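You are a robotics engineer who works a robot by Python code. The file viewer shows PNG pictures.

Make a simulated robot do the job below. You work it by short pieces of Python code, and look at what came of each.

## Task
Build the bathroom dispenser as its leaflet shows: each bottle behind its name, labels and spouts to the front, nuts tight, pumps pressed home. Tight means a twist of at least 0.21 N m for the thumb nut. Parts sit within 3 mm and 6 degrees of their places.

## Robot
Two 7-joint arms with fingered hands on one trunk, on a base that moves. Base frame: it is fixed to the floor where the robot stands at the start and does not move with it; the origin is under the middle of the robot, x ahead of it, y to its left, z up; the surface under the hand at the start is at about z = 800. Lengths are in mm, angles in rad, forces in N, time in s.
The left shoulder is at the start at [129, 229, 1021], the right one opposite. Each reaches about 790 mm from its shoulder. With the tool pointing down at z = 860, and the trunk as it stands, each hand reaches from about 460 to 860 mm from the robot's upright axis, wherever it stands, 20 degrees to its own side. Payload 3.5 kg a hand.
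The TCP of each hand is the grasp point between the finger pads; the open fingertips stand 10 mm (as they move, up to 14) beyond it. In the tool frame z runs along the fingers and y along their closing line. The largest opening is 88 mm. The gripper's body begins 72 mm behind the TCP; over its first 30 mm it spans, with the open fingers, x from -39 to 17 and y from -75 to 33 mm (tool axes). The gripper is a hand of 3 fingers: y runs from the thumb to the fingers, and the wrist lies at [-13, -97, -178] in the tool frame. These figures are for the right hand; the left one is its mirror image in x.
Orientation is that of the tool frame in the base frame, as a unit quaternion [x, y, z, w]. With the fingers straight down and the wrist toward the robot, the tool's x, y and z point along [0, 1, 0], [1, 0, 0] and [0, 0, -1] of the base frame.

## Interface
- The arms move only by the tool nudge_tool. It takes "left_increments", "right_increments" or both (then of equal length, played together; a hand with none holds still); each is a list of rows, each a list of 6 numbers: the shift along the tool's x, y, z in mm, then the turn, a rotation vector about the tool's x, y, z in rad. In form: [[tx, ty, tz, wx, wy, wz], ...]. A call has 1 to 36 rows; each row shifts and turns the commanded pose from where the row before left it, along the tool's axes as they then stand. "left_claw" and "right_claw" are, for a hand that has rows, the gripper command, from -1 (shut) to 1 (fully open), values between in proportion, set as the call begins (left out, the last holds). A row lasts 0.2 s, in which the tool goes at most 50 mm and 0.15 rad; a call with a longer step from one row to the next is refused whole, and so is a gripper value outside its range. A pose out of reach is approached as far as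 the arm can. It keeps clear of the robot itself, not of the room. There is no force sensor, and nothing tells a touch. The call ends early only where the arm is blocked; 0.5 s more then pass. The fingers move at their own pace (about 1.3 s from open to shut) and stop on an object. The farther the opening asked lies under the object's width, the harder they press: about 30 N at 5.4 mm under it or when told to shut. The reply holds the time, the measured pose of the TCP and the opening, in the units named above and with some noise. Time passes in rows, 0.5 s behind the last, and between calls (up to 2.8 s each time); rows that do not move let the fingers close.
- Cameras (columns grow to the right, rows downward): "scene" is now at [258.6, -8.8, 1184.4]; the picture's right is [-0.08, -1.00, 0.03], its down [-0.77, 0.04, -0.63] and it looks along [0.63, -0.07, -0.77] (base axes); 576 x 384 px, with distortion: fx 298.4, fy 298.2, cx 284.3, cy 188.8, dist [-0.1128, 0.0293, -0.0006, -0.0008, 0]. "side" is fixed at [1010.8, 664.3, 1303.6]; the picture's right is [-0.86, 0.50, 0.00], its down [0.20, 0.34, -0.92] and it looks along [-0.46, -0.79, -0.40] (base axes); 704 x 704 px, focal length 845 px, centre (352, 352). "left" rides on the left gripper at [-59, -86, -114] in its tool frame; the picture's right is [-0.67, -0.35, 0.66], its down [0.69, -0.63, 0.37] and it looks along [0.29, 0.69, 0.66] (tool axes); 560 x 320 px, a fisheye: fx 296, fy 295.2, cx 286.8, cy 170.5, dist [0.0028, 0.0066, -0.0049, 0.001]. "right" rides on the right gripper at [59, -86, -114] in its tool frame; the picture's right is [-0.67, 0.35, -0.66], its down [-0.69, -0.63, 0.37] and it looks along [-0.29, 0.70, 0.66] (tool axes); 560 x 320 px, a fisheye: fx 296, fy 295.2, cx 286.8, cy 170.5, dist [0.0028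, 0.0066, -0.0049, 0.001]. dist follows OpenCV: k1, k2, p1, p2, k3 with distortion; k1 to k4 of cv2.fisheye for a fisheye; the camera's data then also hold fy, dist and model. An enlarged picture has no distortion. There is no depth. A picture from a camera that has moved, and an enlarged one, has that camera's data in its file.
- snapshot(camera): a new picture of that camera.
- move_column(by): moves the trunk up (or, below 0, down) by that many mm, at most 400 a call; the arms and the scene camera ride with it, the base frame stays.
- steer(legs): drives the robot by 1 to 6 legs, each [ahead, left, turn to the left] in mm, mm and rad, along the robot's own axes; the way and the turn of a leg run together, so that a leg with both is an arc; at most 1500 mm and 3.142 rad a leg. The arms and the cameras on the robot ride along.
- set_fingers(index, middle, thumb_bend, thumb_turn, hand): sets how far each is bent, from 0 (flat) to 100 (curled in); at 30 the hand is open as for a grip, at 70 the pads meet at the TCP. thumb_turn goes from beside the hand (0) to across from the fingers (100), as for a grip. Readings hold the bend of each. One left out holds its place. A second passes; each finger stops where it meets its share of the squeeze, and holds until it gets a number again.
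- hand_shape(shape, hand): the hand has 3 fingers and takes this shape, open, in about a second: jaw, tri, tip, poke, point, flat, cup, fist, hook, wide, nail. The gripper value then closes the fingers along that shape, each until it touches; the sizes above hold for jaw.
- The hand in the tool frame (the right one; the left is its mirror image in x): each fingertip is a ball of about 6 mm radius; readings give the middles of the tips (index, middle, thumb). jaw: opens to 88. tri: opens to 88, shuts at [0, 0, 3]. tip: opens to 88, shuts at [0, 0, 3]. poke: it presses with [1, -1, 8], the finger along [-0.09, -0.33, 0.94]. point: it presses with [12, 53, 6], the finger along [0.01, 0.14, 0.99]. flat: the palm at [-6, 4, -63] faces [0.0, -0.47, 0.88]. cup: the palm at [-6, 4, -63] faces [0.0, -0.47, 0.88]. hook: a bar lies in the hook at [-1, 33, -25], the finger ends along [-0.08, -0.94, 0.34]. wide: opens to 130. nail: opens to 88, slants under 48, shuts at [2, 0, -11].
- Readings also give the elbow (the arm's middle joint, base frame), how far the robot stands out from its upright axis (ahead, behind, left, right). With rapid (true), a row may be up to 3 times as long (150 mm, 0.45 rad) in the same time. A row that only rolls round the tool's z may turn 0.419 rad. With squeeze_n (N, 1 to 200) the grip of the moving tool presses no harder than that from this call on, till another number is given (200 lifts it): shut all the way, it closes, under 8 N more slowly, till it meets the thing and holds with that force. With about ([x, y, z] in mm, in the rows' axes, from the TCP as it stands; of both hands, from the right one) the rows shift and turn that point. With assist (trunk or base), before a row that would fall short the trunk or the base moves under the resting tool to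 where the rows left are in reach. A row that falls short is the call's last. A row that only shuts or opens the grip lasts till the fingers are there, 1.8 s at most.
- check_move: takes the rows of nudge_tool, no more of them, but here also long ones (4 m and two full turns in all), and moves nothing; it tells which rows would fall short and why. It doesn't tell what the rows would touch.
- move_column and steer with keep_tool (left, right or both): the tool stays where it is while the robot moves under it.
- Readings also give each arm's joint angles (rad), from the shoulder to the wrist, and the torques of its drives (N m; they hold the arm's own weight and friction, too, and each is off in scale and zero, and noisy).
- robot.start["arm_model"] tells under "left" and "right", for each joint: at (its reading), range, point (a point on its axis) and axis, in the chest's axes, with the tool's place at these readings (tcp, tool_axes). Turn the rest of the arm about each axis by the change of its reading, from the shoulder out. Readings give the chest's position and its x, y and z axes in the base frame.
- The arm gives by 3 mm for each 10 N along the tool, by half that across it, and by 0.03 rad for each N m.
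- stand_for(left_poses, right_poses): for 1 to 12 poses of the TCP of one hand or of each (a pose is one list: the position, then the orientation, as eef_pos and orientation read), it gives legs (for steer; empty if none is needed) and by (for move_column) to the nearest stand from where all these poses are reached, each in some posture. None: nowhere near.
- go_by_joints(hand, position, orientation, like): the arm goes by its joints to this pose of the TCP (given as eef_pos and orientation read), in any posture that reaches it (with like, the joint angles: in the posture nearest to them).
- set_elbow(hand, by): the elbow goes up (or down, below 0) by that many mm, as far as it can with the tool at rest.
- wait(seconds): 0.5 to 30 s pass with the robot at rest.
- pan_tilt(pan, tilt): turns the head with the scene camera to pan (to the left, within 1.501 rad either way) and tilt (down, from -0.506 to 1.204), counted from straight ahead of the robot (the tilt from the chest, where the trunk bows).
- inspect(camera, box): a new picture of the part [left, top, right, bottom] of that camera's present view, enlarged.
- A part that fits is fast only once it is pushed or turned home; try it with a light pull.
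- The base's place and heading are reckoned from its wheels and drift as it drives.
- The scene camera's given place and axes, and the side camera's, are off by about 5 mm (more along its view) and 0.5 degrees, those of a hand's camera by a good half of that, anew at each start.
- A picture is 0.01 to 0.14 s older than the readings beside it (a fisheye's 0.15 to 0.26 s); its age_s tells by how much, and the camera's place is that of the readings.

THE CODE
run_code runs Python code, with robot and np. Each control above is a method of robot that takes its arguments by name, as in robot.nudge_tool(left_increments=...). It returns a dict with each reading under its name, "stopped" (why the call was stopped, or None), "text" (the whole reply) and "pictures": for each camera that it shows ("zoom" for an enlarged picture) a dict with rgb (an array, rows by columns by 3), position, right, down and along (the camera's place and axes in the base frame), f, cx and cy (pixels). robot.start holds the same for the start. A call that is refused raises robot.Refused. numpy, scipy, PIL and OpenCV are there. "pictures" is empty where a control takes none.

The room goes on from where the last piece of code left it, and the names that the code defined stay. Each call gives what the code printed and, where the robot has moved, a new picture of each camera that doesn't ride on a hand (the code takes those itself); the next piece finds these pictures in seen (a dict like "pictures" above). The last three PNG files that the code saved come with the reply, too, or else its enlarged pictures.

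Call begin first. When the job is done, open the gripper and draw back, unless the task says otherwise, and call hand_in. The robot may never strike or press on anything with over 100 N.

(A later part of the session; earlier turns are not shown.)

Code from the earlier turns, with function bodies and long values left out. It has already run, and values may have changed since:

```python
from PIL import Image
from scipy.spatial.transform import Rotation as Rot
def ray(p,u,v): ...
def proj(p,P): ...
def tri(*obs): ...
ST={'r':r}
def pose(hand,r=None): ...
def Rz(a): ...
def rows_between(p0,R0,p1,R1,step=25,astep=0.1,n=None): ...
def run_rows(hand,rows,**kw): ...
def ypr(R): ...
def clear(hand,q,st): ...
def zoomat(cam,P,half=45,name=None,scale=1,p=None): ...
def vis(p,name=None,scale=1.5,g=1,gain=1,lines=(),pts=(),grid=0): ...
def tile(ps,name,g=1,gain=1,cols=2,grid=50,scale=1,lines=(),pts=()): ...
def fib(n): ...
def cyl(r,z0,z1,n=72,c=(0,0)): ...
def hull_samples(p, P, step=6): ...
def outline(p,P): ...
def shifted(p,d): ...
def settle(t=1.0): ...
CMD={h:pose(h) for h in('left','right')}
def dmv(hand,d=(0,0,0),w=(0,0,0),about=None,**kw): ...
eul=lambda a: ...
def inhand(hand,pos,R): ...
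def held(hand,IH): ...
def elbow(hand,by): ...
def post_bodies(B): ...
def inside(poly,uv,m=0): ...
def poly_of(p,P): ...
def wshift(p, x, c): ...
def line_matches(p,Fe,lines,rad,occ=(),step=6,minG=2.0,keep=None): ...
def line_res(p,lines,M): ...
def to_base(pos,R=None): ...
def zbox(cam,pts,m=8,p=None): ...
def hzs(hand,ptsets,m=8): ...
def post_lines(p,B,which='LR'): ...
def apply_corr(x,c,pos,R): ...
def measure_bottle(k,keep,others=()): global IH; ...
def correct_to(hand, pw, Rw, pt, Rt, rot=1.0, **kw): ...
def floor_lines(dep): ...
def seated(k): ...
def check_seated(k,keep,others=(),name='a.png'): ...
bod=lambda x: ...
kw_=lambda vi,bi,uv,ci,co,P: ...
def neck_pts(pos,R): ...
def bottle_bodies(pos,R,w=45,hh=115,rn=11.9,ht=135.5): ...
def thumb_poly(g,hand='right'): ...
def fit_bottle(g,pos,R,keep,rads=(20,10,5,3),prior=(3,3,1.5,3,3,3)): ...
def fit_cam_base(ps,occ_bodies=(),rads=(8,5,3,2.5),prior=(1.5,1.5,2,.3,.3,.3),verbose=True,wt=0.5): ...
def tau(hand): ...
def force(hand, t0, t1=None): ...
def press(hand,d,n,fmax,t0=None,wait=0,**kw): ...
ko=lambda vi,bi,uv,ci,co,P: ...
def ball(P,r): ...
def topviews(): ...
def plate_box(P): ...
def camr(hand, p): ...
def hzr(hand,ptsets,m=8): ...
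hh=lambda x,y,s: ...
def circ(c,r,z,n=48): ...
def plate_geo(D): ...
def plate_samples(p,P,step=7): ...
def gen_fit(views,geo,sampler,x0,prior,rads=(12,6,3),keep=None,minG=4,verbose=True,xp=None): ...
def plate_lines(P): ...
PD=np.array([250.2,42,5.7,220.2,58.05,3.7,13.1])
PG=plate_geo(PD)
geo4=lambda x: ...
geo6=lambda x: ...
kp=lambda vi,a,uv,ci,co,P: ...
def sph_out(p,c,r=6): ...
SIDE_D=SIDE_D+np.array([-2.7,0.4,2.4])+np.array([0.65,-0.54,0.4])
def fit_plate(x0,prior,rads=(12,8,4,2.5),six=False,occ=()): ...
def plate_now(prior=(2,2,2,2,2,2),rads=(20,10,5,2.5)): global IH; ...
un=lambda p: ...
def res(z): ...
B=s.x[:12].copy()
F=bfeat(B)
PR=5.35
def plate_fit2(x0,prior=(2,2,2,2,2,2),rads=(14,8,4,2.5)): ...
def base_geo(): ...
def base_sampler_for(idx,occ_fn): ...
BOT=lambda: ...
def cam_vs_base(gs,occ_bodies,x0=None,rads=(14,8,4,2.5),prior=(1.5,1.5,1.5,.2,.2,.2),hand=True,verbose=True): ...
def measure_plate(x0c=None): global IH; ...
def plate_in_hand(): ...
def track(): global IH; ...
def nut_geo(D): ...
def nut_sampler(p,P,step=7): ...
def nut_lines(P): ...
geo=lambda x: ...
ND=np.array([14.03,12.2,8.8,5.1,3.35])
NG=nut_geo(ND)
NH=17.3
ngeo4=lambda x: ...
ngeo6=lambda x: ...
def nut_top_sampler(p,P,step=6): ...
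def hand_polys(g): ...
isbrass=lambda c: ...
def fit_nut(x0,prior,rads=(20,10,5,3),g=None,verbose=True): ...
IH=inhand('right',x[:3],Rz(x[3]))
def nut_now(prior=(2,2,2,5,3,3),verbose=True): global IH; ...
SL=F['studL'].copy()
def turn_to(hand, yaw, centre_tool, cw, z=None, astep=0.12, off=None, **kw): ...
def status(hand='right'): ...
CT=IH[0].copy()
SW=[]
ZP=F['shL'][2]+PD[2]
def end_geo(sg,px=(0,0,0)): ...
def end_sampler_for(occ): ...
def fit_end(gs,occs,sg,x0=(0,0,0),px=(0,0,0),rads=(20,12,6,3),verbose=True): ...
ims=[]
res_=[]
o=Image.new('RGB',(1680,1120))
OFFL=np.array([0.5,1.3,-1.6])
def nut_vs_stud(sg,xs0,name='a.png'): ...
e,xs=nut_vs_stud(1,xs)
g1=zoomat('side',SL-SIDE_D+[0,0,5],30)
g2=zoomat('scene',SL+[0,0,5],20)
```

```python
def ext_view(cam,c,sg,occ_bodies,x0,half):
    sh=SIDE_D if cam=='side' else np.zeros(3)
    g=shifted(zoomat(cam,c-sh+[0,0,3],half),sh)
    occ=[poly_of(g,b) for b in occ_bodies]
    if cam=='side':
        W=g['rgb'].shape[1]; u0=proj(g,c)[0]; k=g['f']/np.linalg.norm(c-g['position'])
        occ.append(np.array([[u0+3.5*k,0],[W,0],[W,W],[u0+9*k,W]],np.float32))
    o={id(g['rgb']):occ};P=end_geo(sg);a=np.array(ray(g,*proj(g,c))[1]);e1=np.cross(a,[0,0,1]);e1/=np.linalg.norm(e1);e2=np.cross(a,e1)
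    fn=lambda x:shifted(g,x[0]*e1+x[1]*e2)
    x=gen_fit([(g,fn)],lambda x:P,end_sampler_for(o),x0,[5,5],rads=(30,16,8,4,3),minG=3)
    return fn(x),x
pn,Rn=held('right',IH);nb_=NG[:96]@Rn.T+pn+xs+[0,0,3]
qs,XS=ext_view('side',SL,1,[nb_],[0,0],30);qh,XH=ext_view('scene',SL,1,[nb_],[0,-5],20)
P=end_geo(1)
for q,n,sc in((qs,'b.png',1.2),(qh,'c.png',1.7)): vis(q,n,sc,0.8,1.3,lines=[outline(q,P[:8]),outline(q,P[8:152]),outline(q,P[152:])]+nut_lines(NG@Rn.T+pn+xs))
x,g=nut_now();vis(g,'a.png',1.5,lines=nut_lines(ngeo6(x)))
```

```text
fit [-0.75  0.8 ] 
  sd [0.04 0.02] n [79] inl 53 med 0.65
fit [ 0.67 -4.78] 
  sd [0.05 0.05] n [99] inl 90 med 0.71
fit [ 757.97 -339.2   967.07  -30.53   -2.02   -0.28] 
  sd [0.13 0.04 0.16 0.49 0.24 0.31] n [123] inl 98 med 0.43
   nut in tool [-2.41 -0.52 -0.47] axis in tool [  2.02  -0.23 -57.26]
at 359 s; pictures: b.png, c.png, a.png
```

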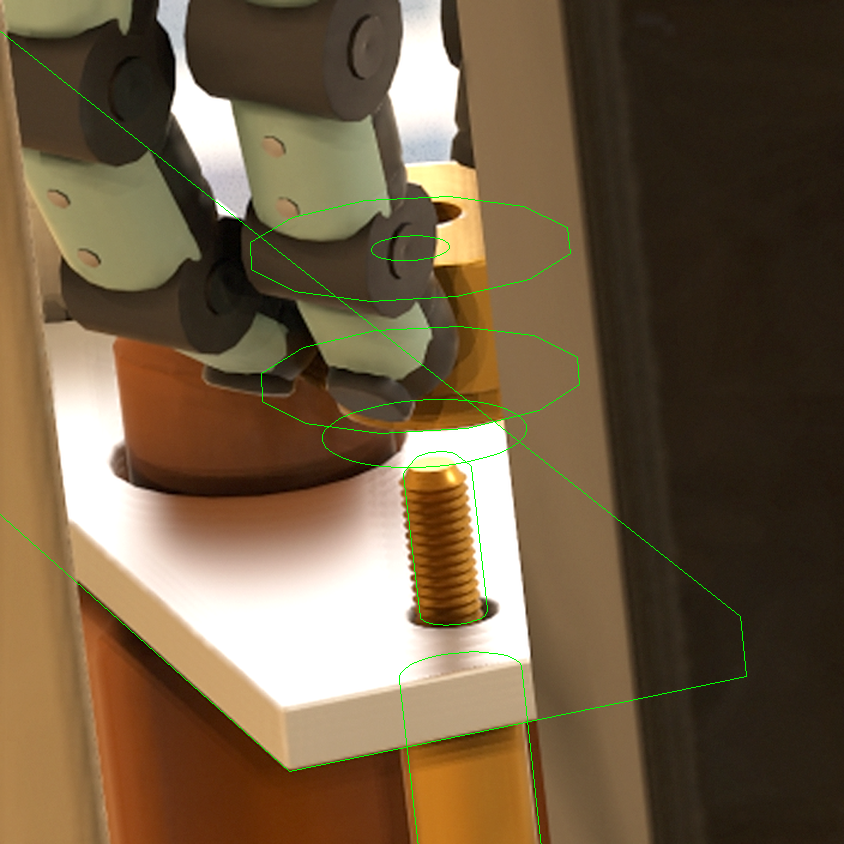

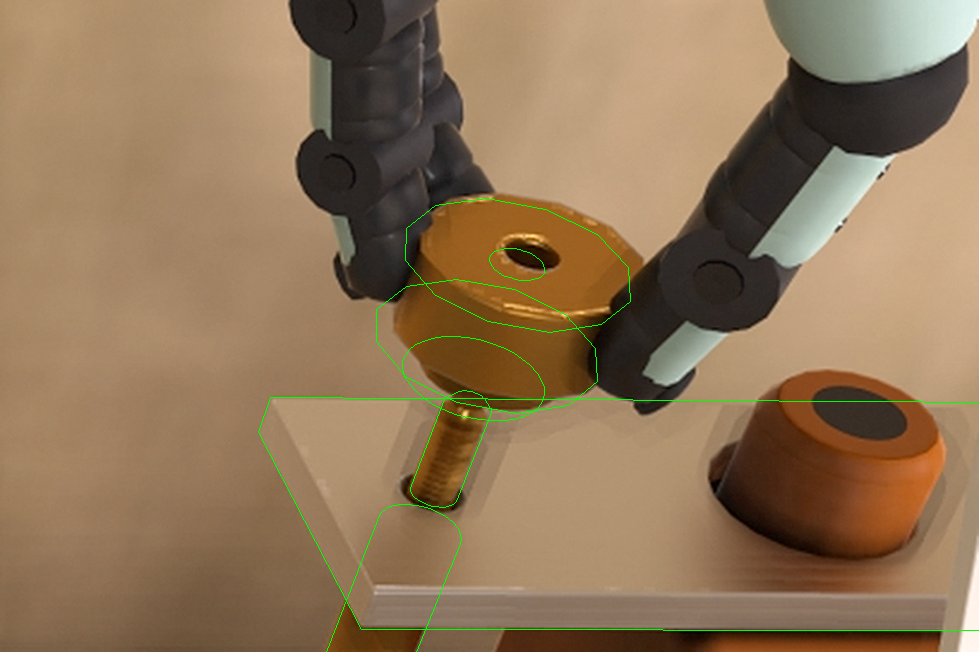

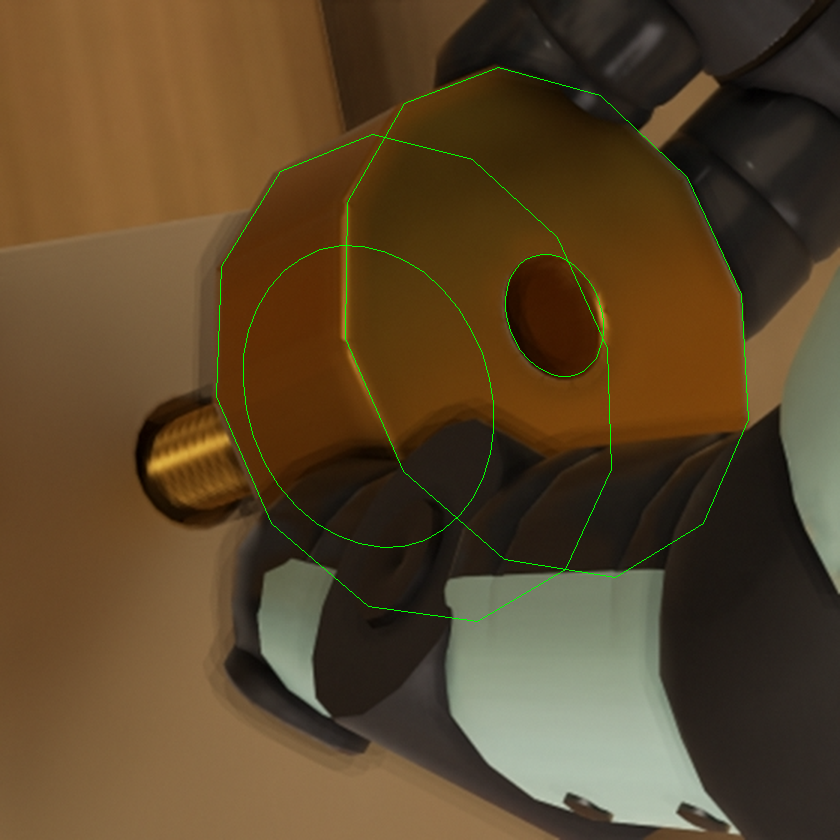

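```python
gh=shifted(g,xs)
top,e=tri((gh,*hh(555,315,1.5)),(qh,*hh(531,252,1.7)),(qs,*hh(425,211,1.2)));print(top-SL,e)
print(tri((gh,*hh(555,315,1.5)),(qh,*hh(531,252,1.7)))[0]-SL)
def nut_joint(gh,qh,x0,prior=(3,3,3,5,2,2)):
    hp=hand_polys(shifted(gh,0))
    keep=lambda vi,a,uv,ci,co,P:(vi>0 or not any(inside(o,uv,2) for o in HP)) and (a>=96 or (isbrass(ci) and ci[0]/ci[2]>co[0]/co[2]+0.1))
    return gen_fit([(gh,None),(qh,None)],lambda x:nut_geo(ND-[x[6],0,0,0,0])@eul(x[3:6]).T+x[:3],nut_top_sampler,np.r_[x0[:6],0.1],list(prior)+[0.3],rads=(14,8,5,3),keep=keep,minG=3)
HP=hand_polys(g)
xj=nut_joint(gh,qh,np.r_[top,x[3:6]])
Rn=eul(xj[3:6]);print('bottom-stud',xj[:3]+Rn@[0,0,-NH]-SL,'tilt',np.degrees(Rn[:2,2]),'in tool',inhand('right',xj[:3]-xs,Rn)[0])
for q,n,sc in((qs,'b.png',1.2),(qh,'c.png',1.7),(gh,'a.png',1.3)): vis(q,n,sc,0.8,1.3,lines=nut_lines(ngeo6(xj)))
```

```text
[-1.57  0.32 22.78] [0.5, 0.3, 0.3]
[-1.69  0.4  22.7 ]
fit [ 756.93 -336.75  968.09  -30.74   -1.63    0.09    0.42] 
  sd [0.08 0.03 0.09 0.52 0.21 0.27 0.03] n [114, 56] inl 141 med 0.54
bottom-stud [-1.59 -0.06  5.4 ] tilt [-1.45  0.75] in tool [-1.06 -2.57 -3.23]
at 359 s; pictures: b.png, c.png, a.png
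```

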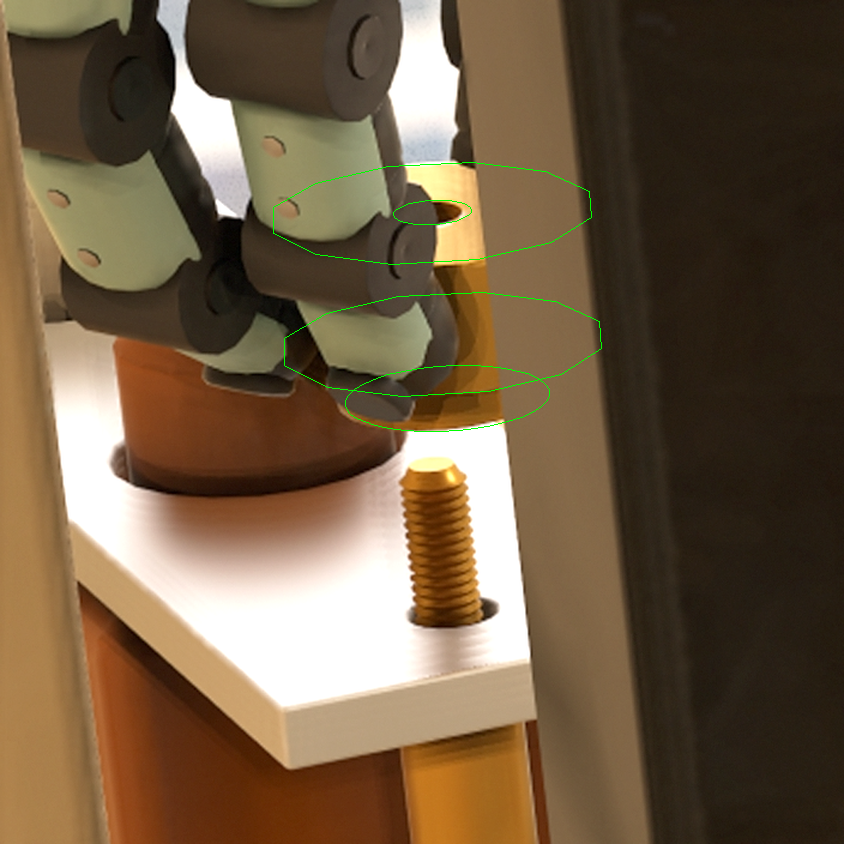

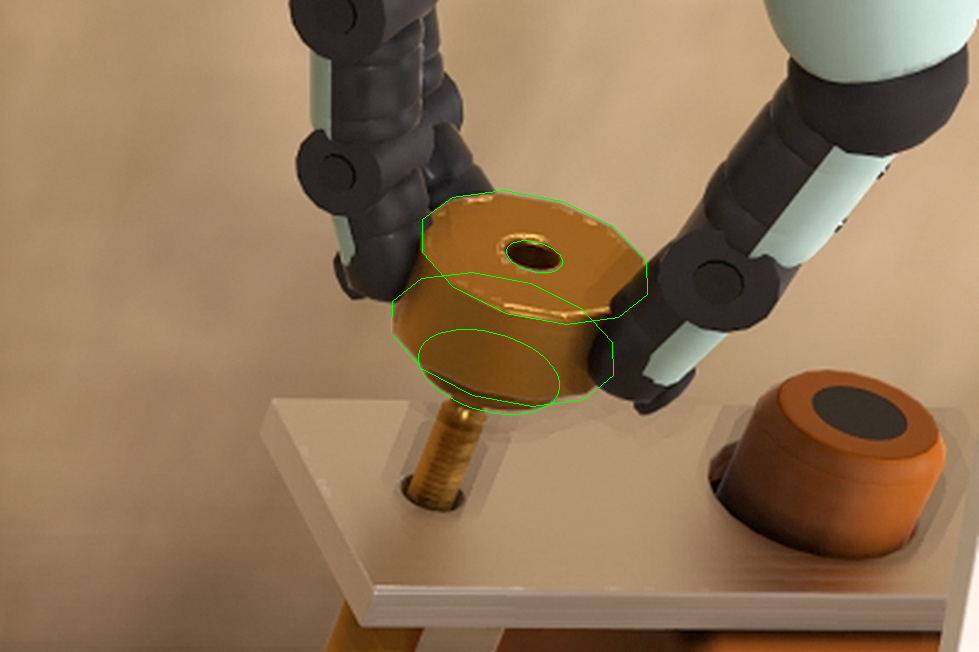

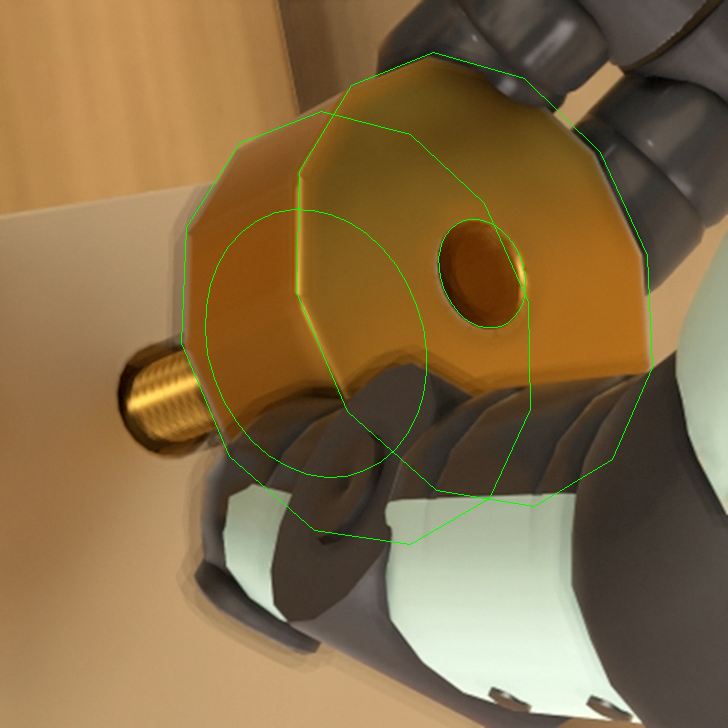

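```python
IH=(np.array([-1.15,-2.35,-3.2]),inhand('right',xj[:3],Rn)[1])
dmv('right',(1.2,-0.1,-3),wait=0.5)
def look3(sg=1):
    c=F['stud'+('L' if sg>0 else 'R')]
    pn,Rn=held('right',IH)
    g=hzs('right',[ball(pn-[0,0,6],26)],4)[0];vis(g,'a.png',1.2,0.8,1.2)
    if sg>0:
        g1=zoomat('side',c-SIDE_D+[0,0,3],30);g2=zoomat('scene',c+[0,0,3],20)
        vis(g1,'b.png',1.0,0.8,1.3,grid=50);vis(g2,'c.png',1.5,0.8,1.3,grid=50)
t0=tau('right')
hit=press('right',(0,0,-1),8,3,t0)
look3()
```

```text
right cmd [ 757.83 -337.22  963.6 ] [45.  0.  0.] err [ 1.37  1.72 -1.6 ] [-0.08  0.41 -0.18] gap 14.9 q [ 2.16  1.52 -2.1   1.41  2.57 -0.9  -0.29] elb [ 430. -508. 1193.] clr (106, 61, 197)
z cmd 962.6 err [ 1.77  1.82 -0.9 ] F [-0.4 -0.1  0.6] gap 14.9 clr (105, 60, 198)
z cmd 961.6 err [ 1.17  1.82 -0.9 ] F [-0.4 -0.   0.5] gap 14.9 clr (105, 60, 199)
z cmd 960.6 err [-0.03  2.72  0.3 ] F [ 0.4 -0.   2.4] gap 14.9 clr (104, 59, 200)
right cmd [ 757.83 -337.22  959.6 ] [45.  0.  0.] err [0.17 2.82 1.  ] [-0.08  0.41 -0.18] gap 15.3 q [ 2.15  1.52 -2.09  1.42  2.56 -0.89 -0.29] elb [ 427. -506. 1193.] clr (104, 59, 199)
z cmd 959.6 err [0.17 2.82 1.  ] F [-0.6 -1.   5.2] gap 15.3 clr (104, 59, 199)
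at 362 s; pictures: scene, side, a.png, b.png, c.png
```

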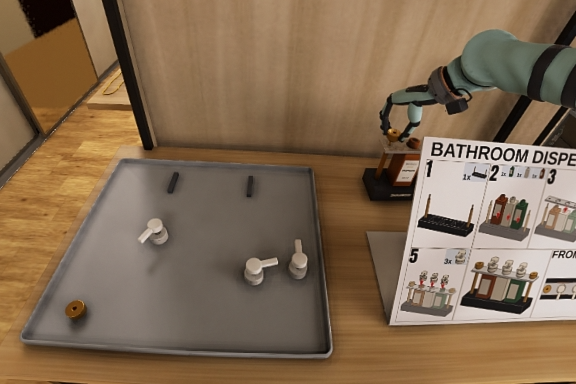

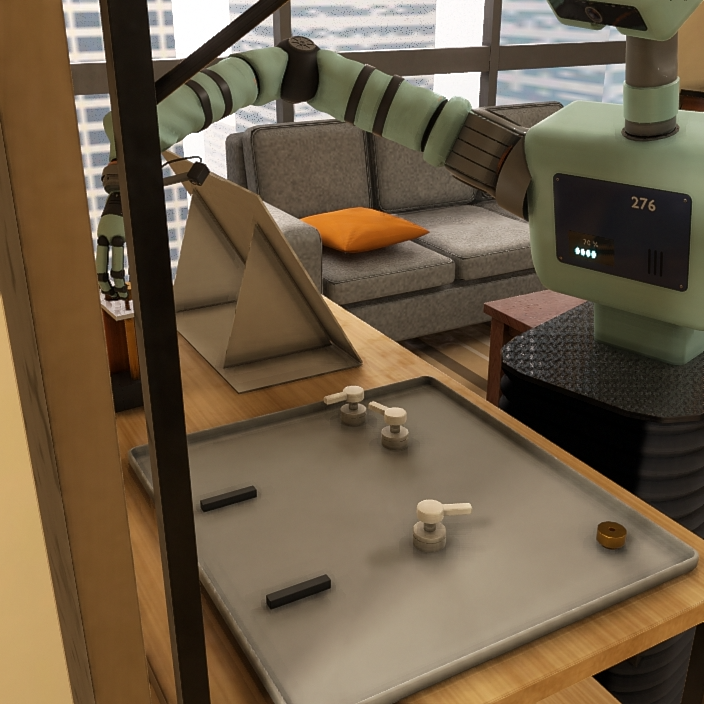

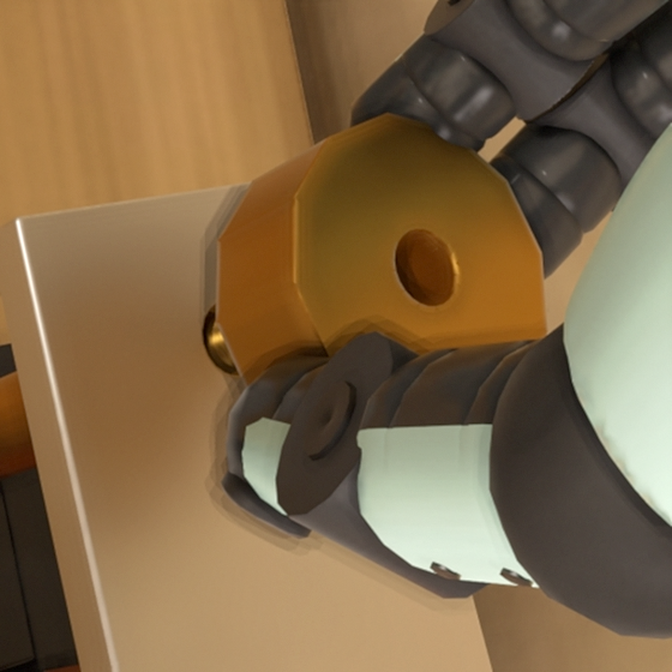

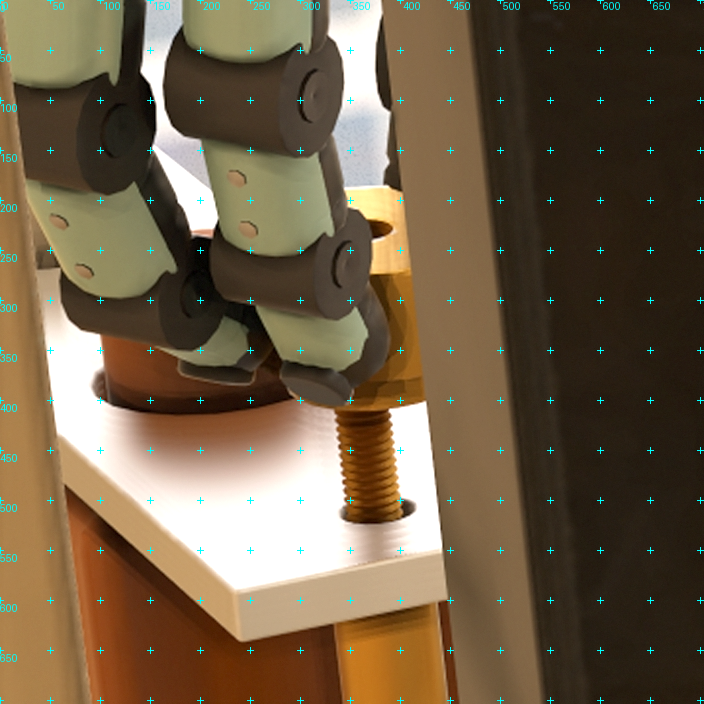

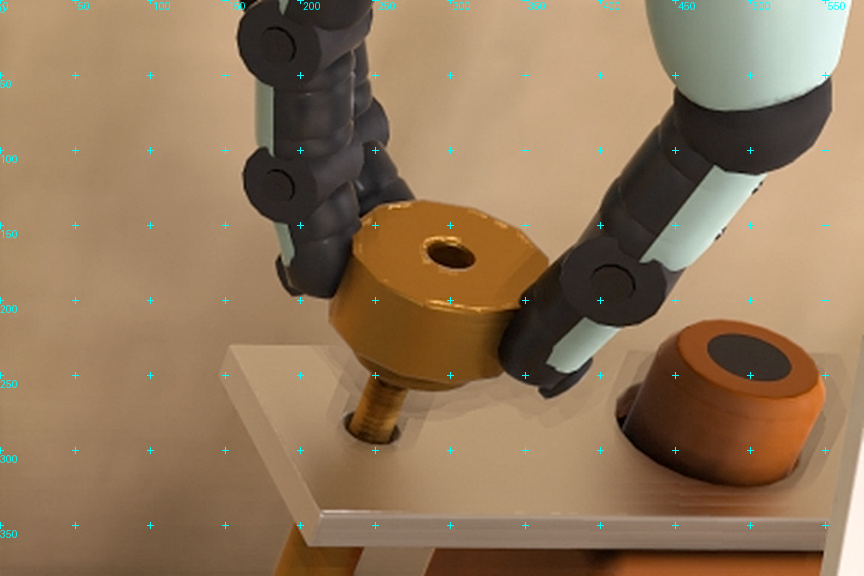

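```python
def bore_centre(g,guess,rad=10):
    # centre of the nut's bore in one picture: lateral fit of the rim
    a=np.array(ray(g,*proj(g,guess))[1]);e1=np.cross(a,[0,0,1]);e1/=np.linalg.norm(e1);e2=np.cross(a,e1)
    C_=circ((0,0),ND[4],0,36)
    smp=lambda p,P:[(a_,b,t,uv,-n) for a_,b,t,uv,n in hull_samples(p,P,3)]
    x=gen_fit([(g,None)],lambda x:C_*x[2]+guess+x[0]*e1+x[1]*e2,smp,[0,0,1],[3,3,.05],rads=(rad*2,rad,rad/2,3),minG=3,verbose=False)
    return proj(g,guess+x[0]*e1+x[1]*e2)
def nut3(xs0=None,ztop=None):
    global XS,XH
    pn,Rn=held('right',IH);nb_=NG[:96]@Rn.T+pn
    g=hzs('right',[ball(pn-[0,0,6],20)],4)[0]
    g2=hzs('right',[ball(SL-[0,10,12],40)],4)[0]
    xs=fit_end([g2],[hand_polys(g2)+[poly_of(g2,nb_)]],1,xs0,rads=(14,8,5,3),verbose=False)
    gh=shifted(g,xs)
    qh,XH=ext_view('scene',SL,1,[nb_+xs],XH,20)
    u1=bore_centre(gh,pn+xs,14);u2=bore_centre(qh,pn+xs,7)
    top,e=tri((gh,*u1),(qh,*u2));print('nut top - stud top',top-SL,e,'in tool',inhand('right',top-xs,Rn)[0],'xs',xs)
    P=NG+top
    vis(gh,'a.png',1.2,0.8,1.2,lines=nut_lines(NG@Rn.T+top));vis(qh,'c.png',1.6,0.8,1.3,lines=nut_lines(NG@Rn.T+top)+[outline(qh,end_geo(1)[8:152])])
    return top,xs
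top,xs=nut3(xs)
qs,XS=ext_view('side',SL,1,[NG[:96]+top],XS,30);vis(qs,'b.png',1.2,0.8,1.3,lines=nut_lines(NG+top)+[outline(qs,end_geo(1)[8:152]),np.array([SL,SL+[0,0,25]])])
```

```text
fit [ 0.67 -4.73] 
  sd [0.05 0.04] n [80] inl 72 med 0.36
nut top - stud top [-2.11 -0.44 16.54] [0.2, 0.2] in tool [-1.19 -2.25 -3.21] xs [-0.24  2.29 -0.87]
fit [-0.84  0.79] 
  sd [0.04 0.02] n [68] inl 61 med 0.48
at 362 s; pictures: a.png, c.png, b.png
```

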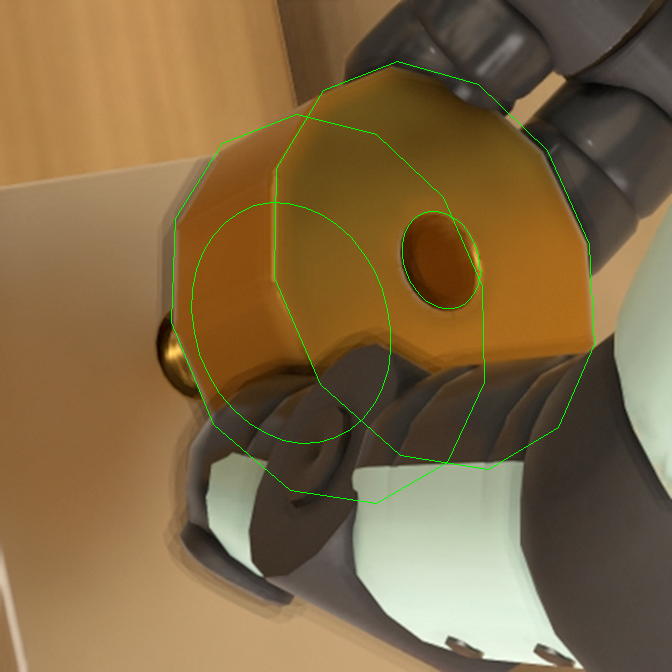

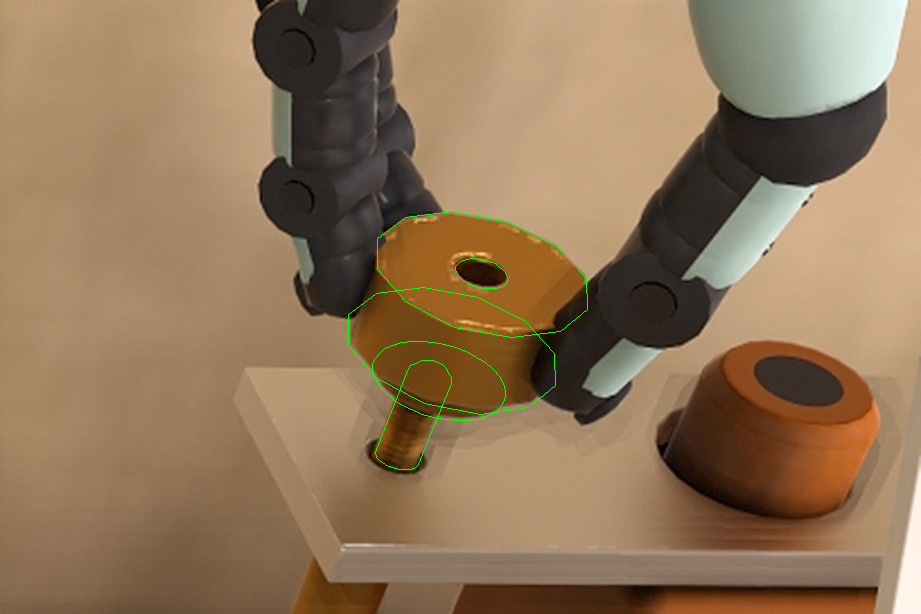

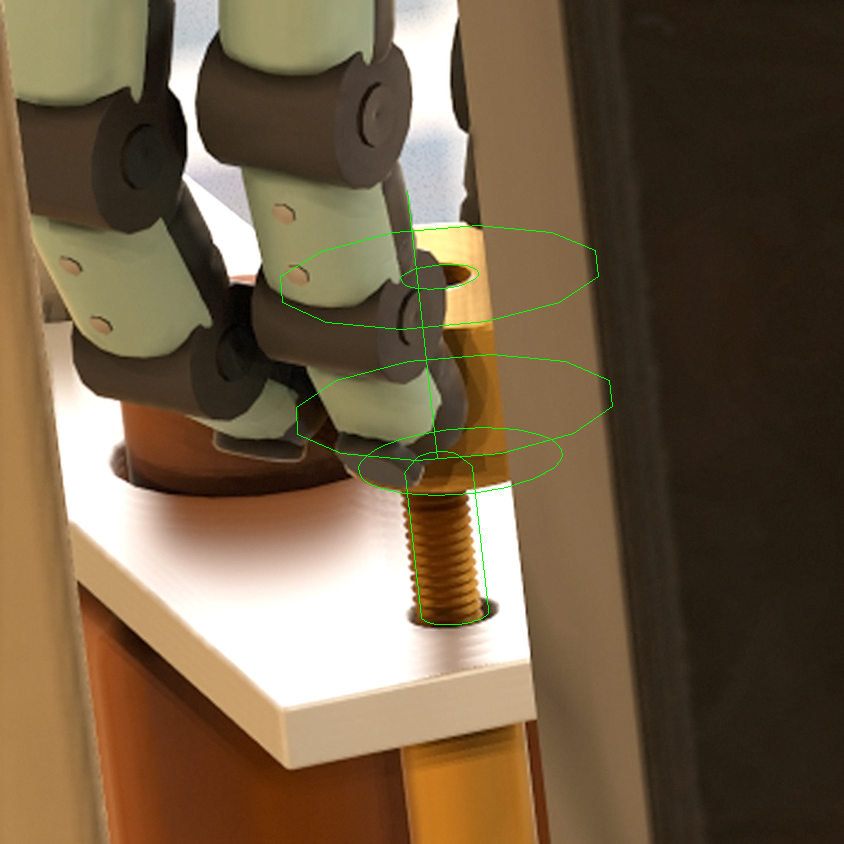

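```python
import inspect as _ins
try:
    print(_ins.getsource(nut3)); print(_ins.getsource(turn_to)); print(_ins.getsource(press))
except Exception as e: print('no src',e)
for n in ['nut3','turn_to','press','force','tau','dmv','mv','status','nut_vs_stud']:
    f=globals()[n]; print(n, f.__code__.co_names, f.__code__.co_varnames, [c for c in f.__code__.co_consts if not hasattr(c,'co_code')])
status()
top,xs=nut3(xs)
print(top-SL, xs)
```

```text
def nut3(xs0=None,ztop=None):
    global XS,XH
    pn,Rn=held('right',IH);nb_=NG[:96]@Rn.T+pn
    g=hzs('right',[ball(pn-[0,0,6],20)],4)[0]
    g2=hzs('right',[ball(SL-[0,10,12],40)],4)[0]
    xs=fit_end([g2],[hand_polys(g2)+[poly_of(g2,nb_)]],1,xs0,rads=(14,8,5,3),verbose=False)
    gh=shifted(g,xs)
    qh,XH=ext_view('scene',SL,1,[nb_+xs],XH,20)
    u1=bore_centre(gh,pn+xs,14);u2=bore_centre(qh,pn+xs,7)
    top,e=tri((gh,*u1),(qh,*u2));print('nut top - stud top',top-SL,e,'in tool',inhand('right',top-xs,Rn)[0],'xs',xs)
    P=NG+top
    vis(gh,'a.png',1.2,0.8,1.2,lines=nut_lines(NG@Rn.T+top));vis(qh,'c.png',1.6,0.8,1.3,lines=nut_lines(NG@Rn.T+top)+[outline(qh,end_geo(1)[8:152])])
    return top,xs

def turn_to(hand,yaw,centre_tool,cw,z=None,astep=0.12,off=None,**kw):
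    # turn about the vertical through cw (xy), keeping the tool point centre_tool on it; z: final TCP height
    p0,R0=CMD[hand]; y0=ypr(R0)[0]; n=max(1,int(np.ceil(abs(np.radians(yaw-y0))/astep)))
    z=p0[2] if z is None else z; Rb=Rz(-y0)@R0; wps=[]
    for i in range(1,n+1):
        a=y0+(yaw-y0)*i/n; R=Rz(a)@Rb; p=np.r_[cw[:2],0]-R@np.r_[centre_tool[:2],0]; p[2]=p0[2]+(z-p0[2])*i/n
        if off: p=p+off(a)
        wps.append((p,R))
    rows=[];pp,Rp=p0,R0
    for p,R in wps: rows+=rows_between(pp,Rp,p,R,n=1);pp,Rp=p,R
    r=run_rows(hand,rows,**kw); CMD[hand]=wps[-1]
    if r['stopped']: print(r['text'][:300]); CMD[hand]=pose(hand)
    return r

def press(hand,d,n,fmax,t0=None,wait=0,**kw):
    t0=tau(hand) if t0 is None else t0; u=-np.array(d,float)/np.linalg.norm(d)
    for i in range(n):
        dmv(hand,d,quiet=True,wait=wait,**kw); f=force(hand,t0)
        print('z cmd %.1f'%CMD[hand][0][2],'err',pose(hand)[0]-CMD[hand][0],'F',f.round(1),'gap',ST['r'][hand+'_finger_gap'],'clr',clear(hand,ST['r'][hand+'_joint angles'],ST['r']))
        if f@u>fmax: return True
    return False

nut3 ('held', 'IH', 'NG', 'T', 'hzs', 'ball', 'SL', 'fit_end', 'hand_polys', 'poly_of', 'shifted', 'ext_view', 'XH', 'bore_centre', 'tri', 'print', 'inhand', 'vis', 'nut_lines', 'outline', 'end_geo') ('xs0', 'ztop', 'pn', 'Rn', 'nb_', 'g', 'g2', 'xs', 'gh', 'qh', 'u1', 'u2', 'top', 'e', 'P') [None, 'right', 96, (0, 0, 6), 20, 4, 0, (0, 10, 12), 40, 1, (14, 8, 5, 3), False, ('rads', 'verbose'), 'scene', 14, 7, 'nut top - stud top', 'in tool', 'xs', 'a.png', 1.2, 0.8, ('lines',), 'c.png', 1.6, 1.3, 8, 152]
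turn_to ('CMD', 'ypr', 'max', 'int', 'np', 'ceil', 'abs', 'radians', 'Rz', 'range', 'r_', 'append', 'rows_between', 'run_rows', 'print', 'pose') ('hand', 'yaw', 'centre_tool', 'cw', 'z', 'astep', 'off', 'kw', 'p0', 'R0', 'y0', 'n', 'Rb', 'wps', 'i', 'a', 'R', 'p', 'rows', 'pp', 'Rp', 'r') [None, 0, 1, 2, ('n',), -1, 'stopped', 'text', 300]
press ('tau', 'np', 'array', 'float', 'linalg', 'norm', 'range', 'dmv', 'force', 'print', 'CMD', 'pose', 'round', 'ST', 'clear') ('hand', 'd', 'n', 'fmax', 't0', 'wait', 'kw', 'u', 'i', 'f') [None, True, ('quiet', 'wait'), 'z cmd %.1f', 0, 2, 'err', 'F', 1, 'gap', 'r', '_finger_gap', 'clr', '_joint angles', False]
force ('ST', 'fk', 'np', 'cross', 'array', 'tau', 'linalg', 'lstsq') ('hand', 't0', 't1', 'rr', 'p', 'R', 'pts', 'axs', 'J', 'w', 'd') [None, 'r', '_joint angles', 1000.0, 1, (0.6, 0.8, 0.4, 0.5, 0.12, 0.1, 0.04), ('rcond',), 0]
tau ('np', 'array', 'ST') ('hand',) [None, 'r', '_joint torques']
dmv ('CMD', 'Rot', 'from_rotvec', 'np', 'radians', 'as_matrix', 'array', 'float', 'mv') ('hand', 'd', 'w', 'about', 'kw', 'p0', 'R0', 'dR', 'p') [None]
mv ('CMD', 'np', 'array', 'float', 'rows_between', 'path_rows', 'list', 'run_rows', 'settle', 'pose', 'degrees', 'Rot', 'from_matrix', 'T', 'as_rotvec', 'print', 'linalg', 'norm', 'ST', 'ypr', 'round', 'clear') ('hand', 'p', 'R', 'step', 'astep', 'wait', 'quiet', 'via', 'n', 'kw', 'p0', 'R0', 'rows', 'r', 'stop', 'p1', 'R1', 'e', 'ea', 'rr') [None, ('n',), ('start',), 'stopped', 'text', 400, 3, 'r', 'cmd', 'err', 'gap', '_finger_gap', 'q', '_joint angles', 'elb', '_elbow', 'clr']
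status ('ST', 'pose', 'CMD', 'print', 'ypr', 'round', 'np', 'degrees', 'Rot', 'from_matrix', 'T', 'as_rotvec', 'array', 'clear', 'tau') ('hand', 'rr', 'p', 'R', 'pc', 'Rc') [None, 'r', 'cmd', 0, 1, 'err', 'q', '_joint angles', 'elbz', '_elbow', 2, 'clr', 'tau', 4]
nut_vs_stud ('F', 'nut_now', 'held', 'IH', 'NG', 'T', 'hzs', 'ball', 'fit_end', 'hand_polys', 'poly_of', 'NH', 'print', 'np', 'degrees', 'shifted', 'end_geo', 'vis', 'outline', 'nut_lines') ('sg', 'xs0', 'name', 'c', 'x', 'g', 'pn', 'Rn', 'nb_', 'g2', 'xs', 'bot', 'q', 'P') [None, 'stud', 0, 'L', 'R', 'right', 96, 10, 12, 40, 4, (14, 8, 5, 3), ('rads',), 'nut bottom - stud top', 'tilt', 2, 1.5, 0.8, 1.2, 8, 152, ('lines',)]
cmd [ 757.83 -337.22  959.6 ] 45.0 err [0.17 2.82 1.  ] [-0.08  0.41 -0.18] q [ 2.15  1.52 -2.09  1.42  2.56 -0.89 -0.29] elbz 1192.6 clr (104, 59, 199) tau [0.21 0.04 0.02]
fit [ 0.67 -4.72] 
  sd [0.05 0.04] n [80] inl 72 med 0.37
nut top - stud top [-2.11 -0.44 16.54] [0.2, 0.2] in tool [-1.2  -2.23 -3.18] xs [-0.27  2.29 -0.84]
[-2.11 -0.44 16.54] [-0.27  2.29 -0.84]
at 362 s; pictures: a.png, c.png
```

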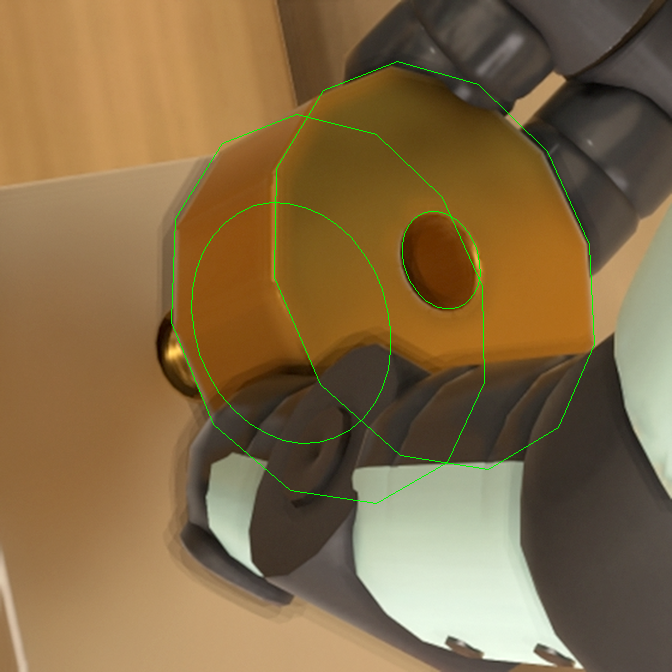

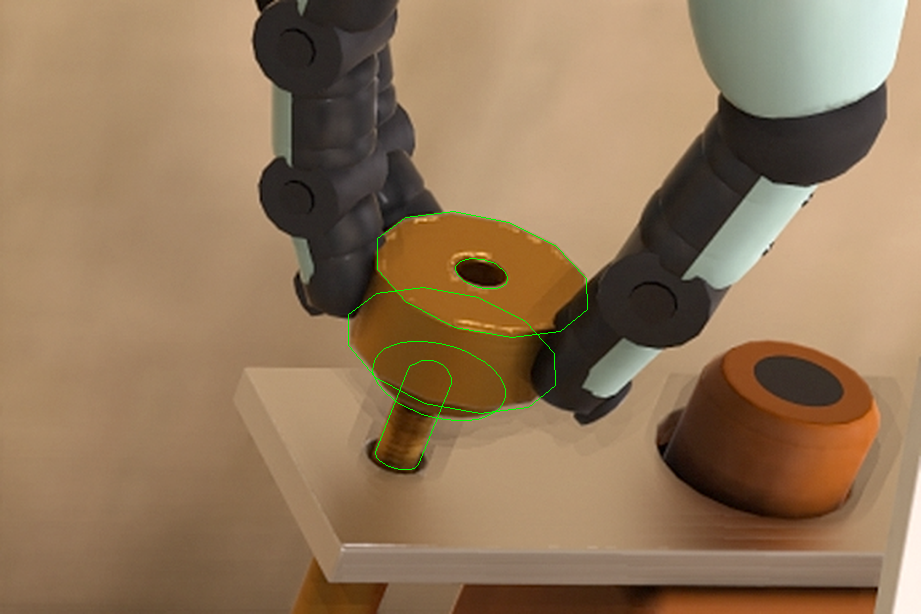

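```python
dmv('right',(0,0,2.5)); t0=tau('right')
dmv('right',(1.8,0.3,0)); settle(0.5)
top,xs=nut3(xs)
t0=np.mean([ (settle(0.5),tau('right'))[1] for _ in range(2)],0)
press('right',(0,0,-1),5,4.5,t0=t0,wait=0.5)
top,xs=nut3(xs)
```

```text
right cmd [ 757.83 -337.22  962.1 ] [45.  0.  0.] err [ 0.27  2.92 -1.1 ] [-0.08  0.41 -0.18] gap 15.2 q [ 2.15  1.52 -2.09  1.41  2.56 -0.89 -0.29] elb [ 432. -505. 1192.] clr (104, 60, 199)
right cmd [ 759.63 -336.92  962.1 ] [45.  0.  0.] err [ 0.07  1.02 -1.1 ] [-0.08  0.41 -0.18] gap 15.2 q [ 2.15  1.52 -2.09  1.4   2.57 -0.9  -0.29] elb [ 429. -504. 1193.] clr (105, 62, 199)
fit [ 0.66 -4.75] 
  sd [0.05 0.04] n [86] inl 80 med 0.45
nut top - stud top [ 0.12 -0.22 17.17] [0.2, 0.2] in tool [-1.16 -2.23 -2.91] xs [ 0.19  2.18 -2.45]
z cmd 961.1 err [ 0.27  1.82 -1.7 ] F [ 0.2  0.6 -0.7] gap 15.2 clr (103, 61, 201)
z cmd 960.1 err [ 0.87  1.62 -1.  ] F [ 0.2  0.3 -0.5] gap 15.9 clr (102, 61, 202)
right cmd [ 759.63 -336.92  959.1 ] [45.  0.  0.] err [ 0.47  2.52 -1.9 ] [-0.08  0.41 -0.18] gap 16.3 q [ 2.08  1.53 -2.    1.41  2.52 -0.91 -0.26] elb [ 432. -508. 1186.] clr (102, 59, 202)
z cmd 959.1 err [ 0.47  2.52 -1.9 ] F [ 2.2 -0.4 -0.3] gap 16.3 clr (102, 59, 202)
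right cmd [ 759.63 -336.92  958.1 ] [45.  0.  0.] err [ 1.57  2.62 -2.  ] [-0.08  0.41 -0.18] gap 15.7 q [ 2.08  1.53 -2.    1.41  2.52 -0.9  -0.26] elb [ 430. -508. 1183.] clr (101, 58, 203)
z cmd 958.1 err [ 1.57  2.62 -2.  ] F [ 2.5 -1.5  0.4] gap 15.7 clr (101, 58, 203)
right cmd [ 759.63 -336.92  957.1 ] [45.  0.  0.] err [ 1.17  2.82 -1.4 ] [-0.02  0.26 -0.18] gap 15.7 q [ 2.08  1.53 -2.    1.42  2.51 -0.9  -0.26] elb [ 430. -509. 1183.] clr (100, 58, 203)
z cmd 957.1 err [ 1.17  2.82 -1.4 ] F [ 4.4 -1.7  1.2] gap 15.7 clr (100, 58, 203)
fit [ 0.65 -4.66] 
  sd [0.06 0.04] n [75] inl 72 med 0.29
nut top - stud top [-0.91  2.45 12.38] [0.0, 0.0] in tool [ 0.91 -1.06 -2.51] xs [-0.19  2.56 -1.84]
at 372 s; pictures: scene, side, a.png, c.png
```

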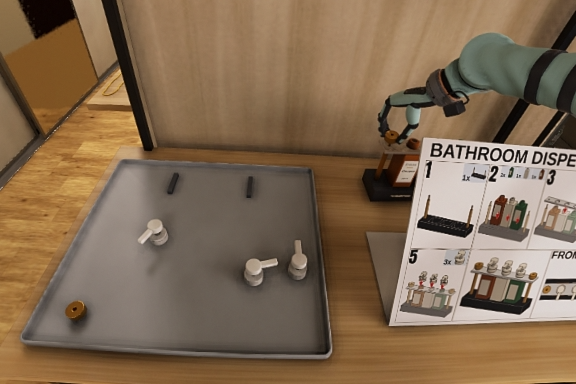

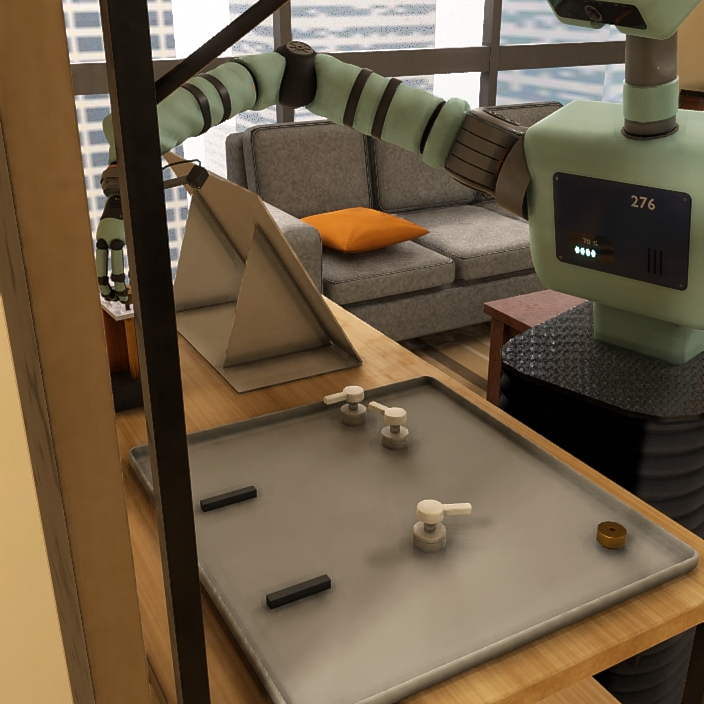

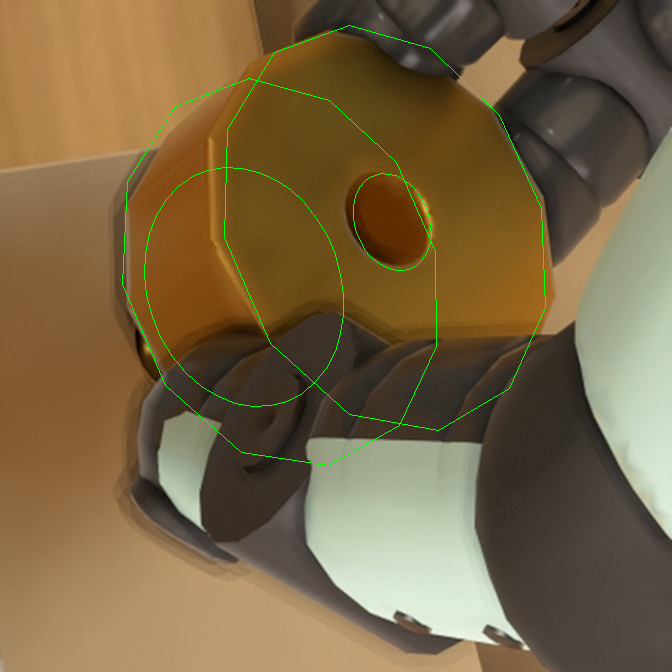

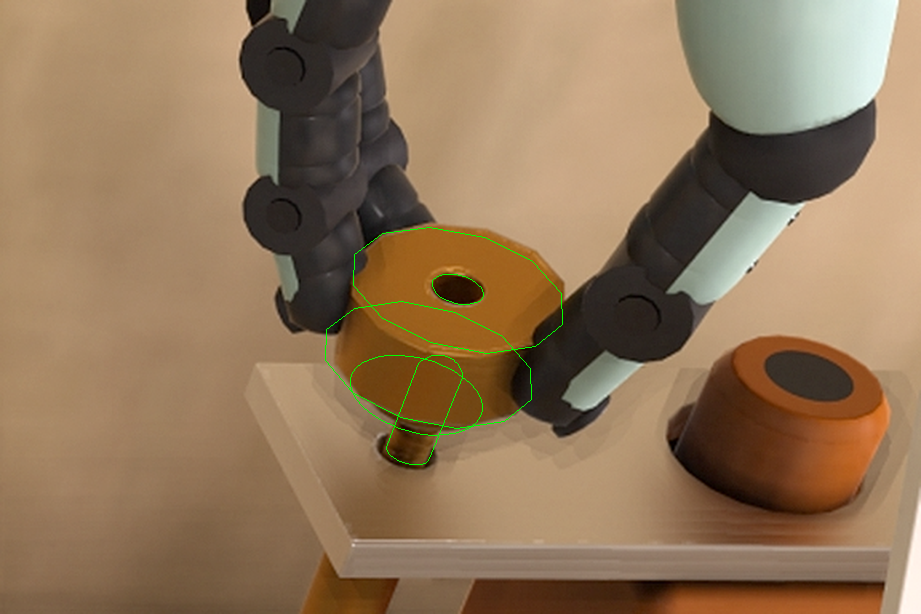

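```python
IH0=IH
pn,Rn=held('right',IH)
x,g=fit_nut(np.r_[top-xs,Rot.from_matrix(Rn).as_euler('ZYX',degrees=True)],(1,1,0.3,6,8,8))
Rn2=eul(x[3:6]);print('top',x[:3]+xs-SL,'axis',np.degrees(Rn2[:,2]),'bottom',x[:3]+xs-Rn2[:,2]*NH-SL)
vis(g,'a.png',1.2,0.8,1.2,lines=nut_lines(ngeo6(x)))
q,XH=ext_view('scene',SL,1,[ngeo6(x)[:96]+xs],XH,20)
vis(q,'c.png',1.6,0.8,1.3,lines=nut_lines(ngeo6(x)+xs))
q2,XS=ext_view('side',SL,1,[ngeo6(x)[:96]+xs],XS,30)
vis(q2,'b.png',1.0,0.8,1.3,lines=nut_lines(ngeo6(x)+xs)+[outline(q2,end_geo(1)[8:152])])
print(ST['r']['right_fingertips'])
```

```text
fit [ 757.7  -336.81  959.86  -29.83   -8.21   -4.24] 
  sd [0.19 0.05 0.22 0.43 0.16 0.28] n [113] inl 106 med 0.23
top [-1.45  2.67 12.63] axis [-4.97  7.73 56.55] bottom [ 0.05  0.34 -4.44]
fit [ 0.64 -4.66] 
  sd [0.06 0.04] n [75] inl 72 med 0.3
fit [-0.84  0.79] 
  sd [0.04 0.02] n [57] inl 53 med 0.26
[[5.2, 13.3, 4.2], [-10.3, 12.9, 2.7], [1.1, -17.6, 2.1]]
at 372 s; pictures: a.png, c.png, b.png
```

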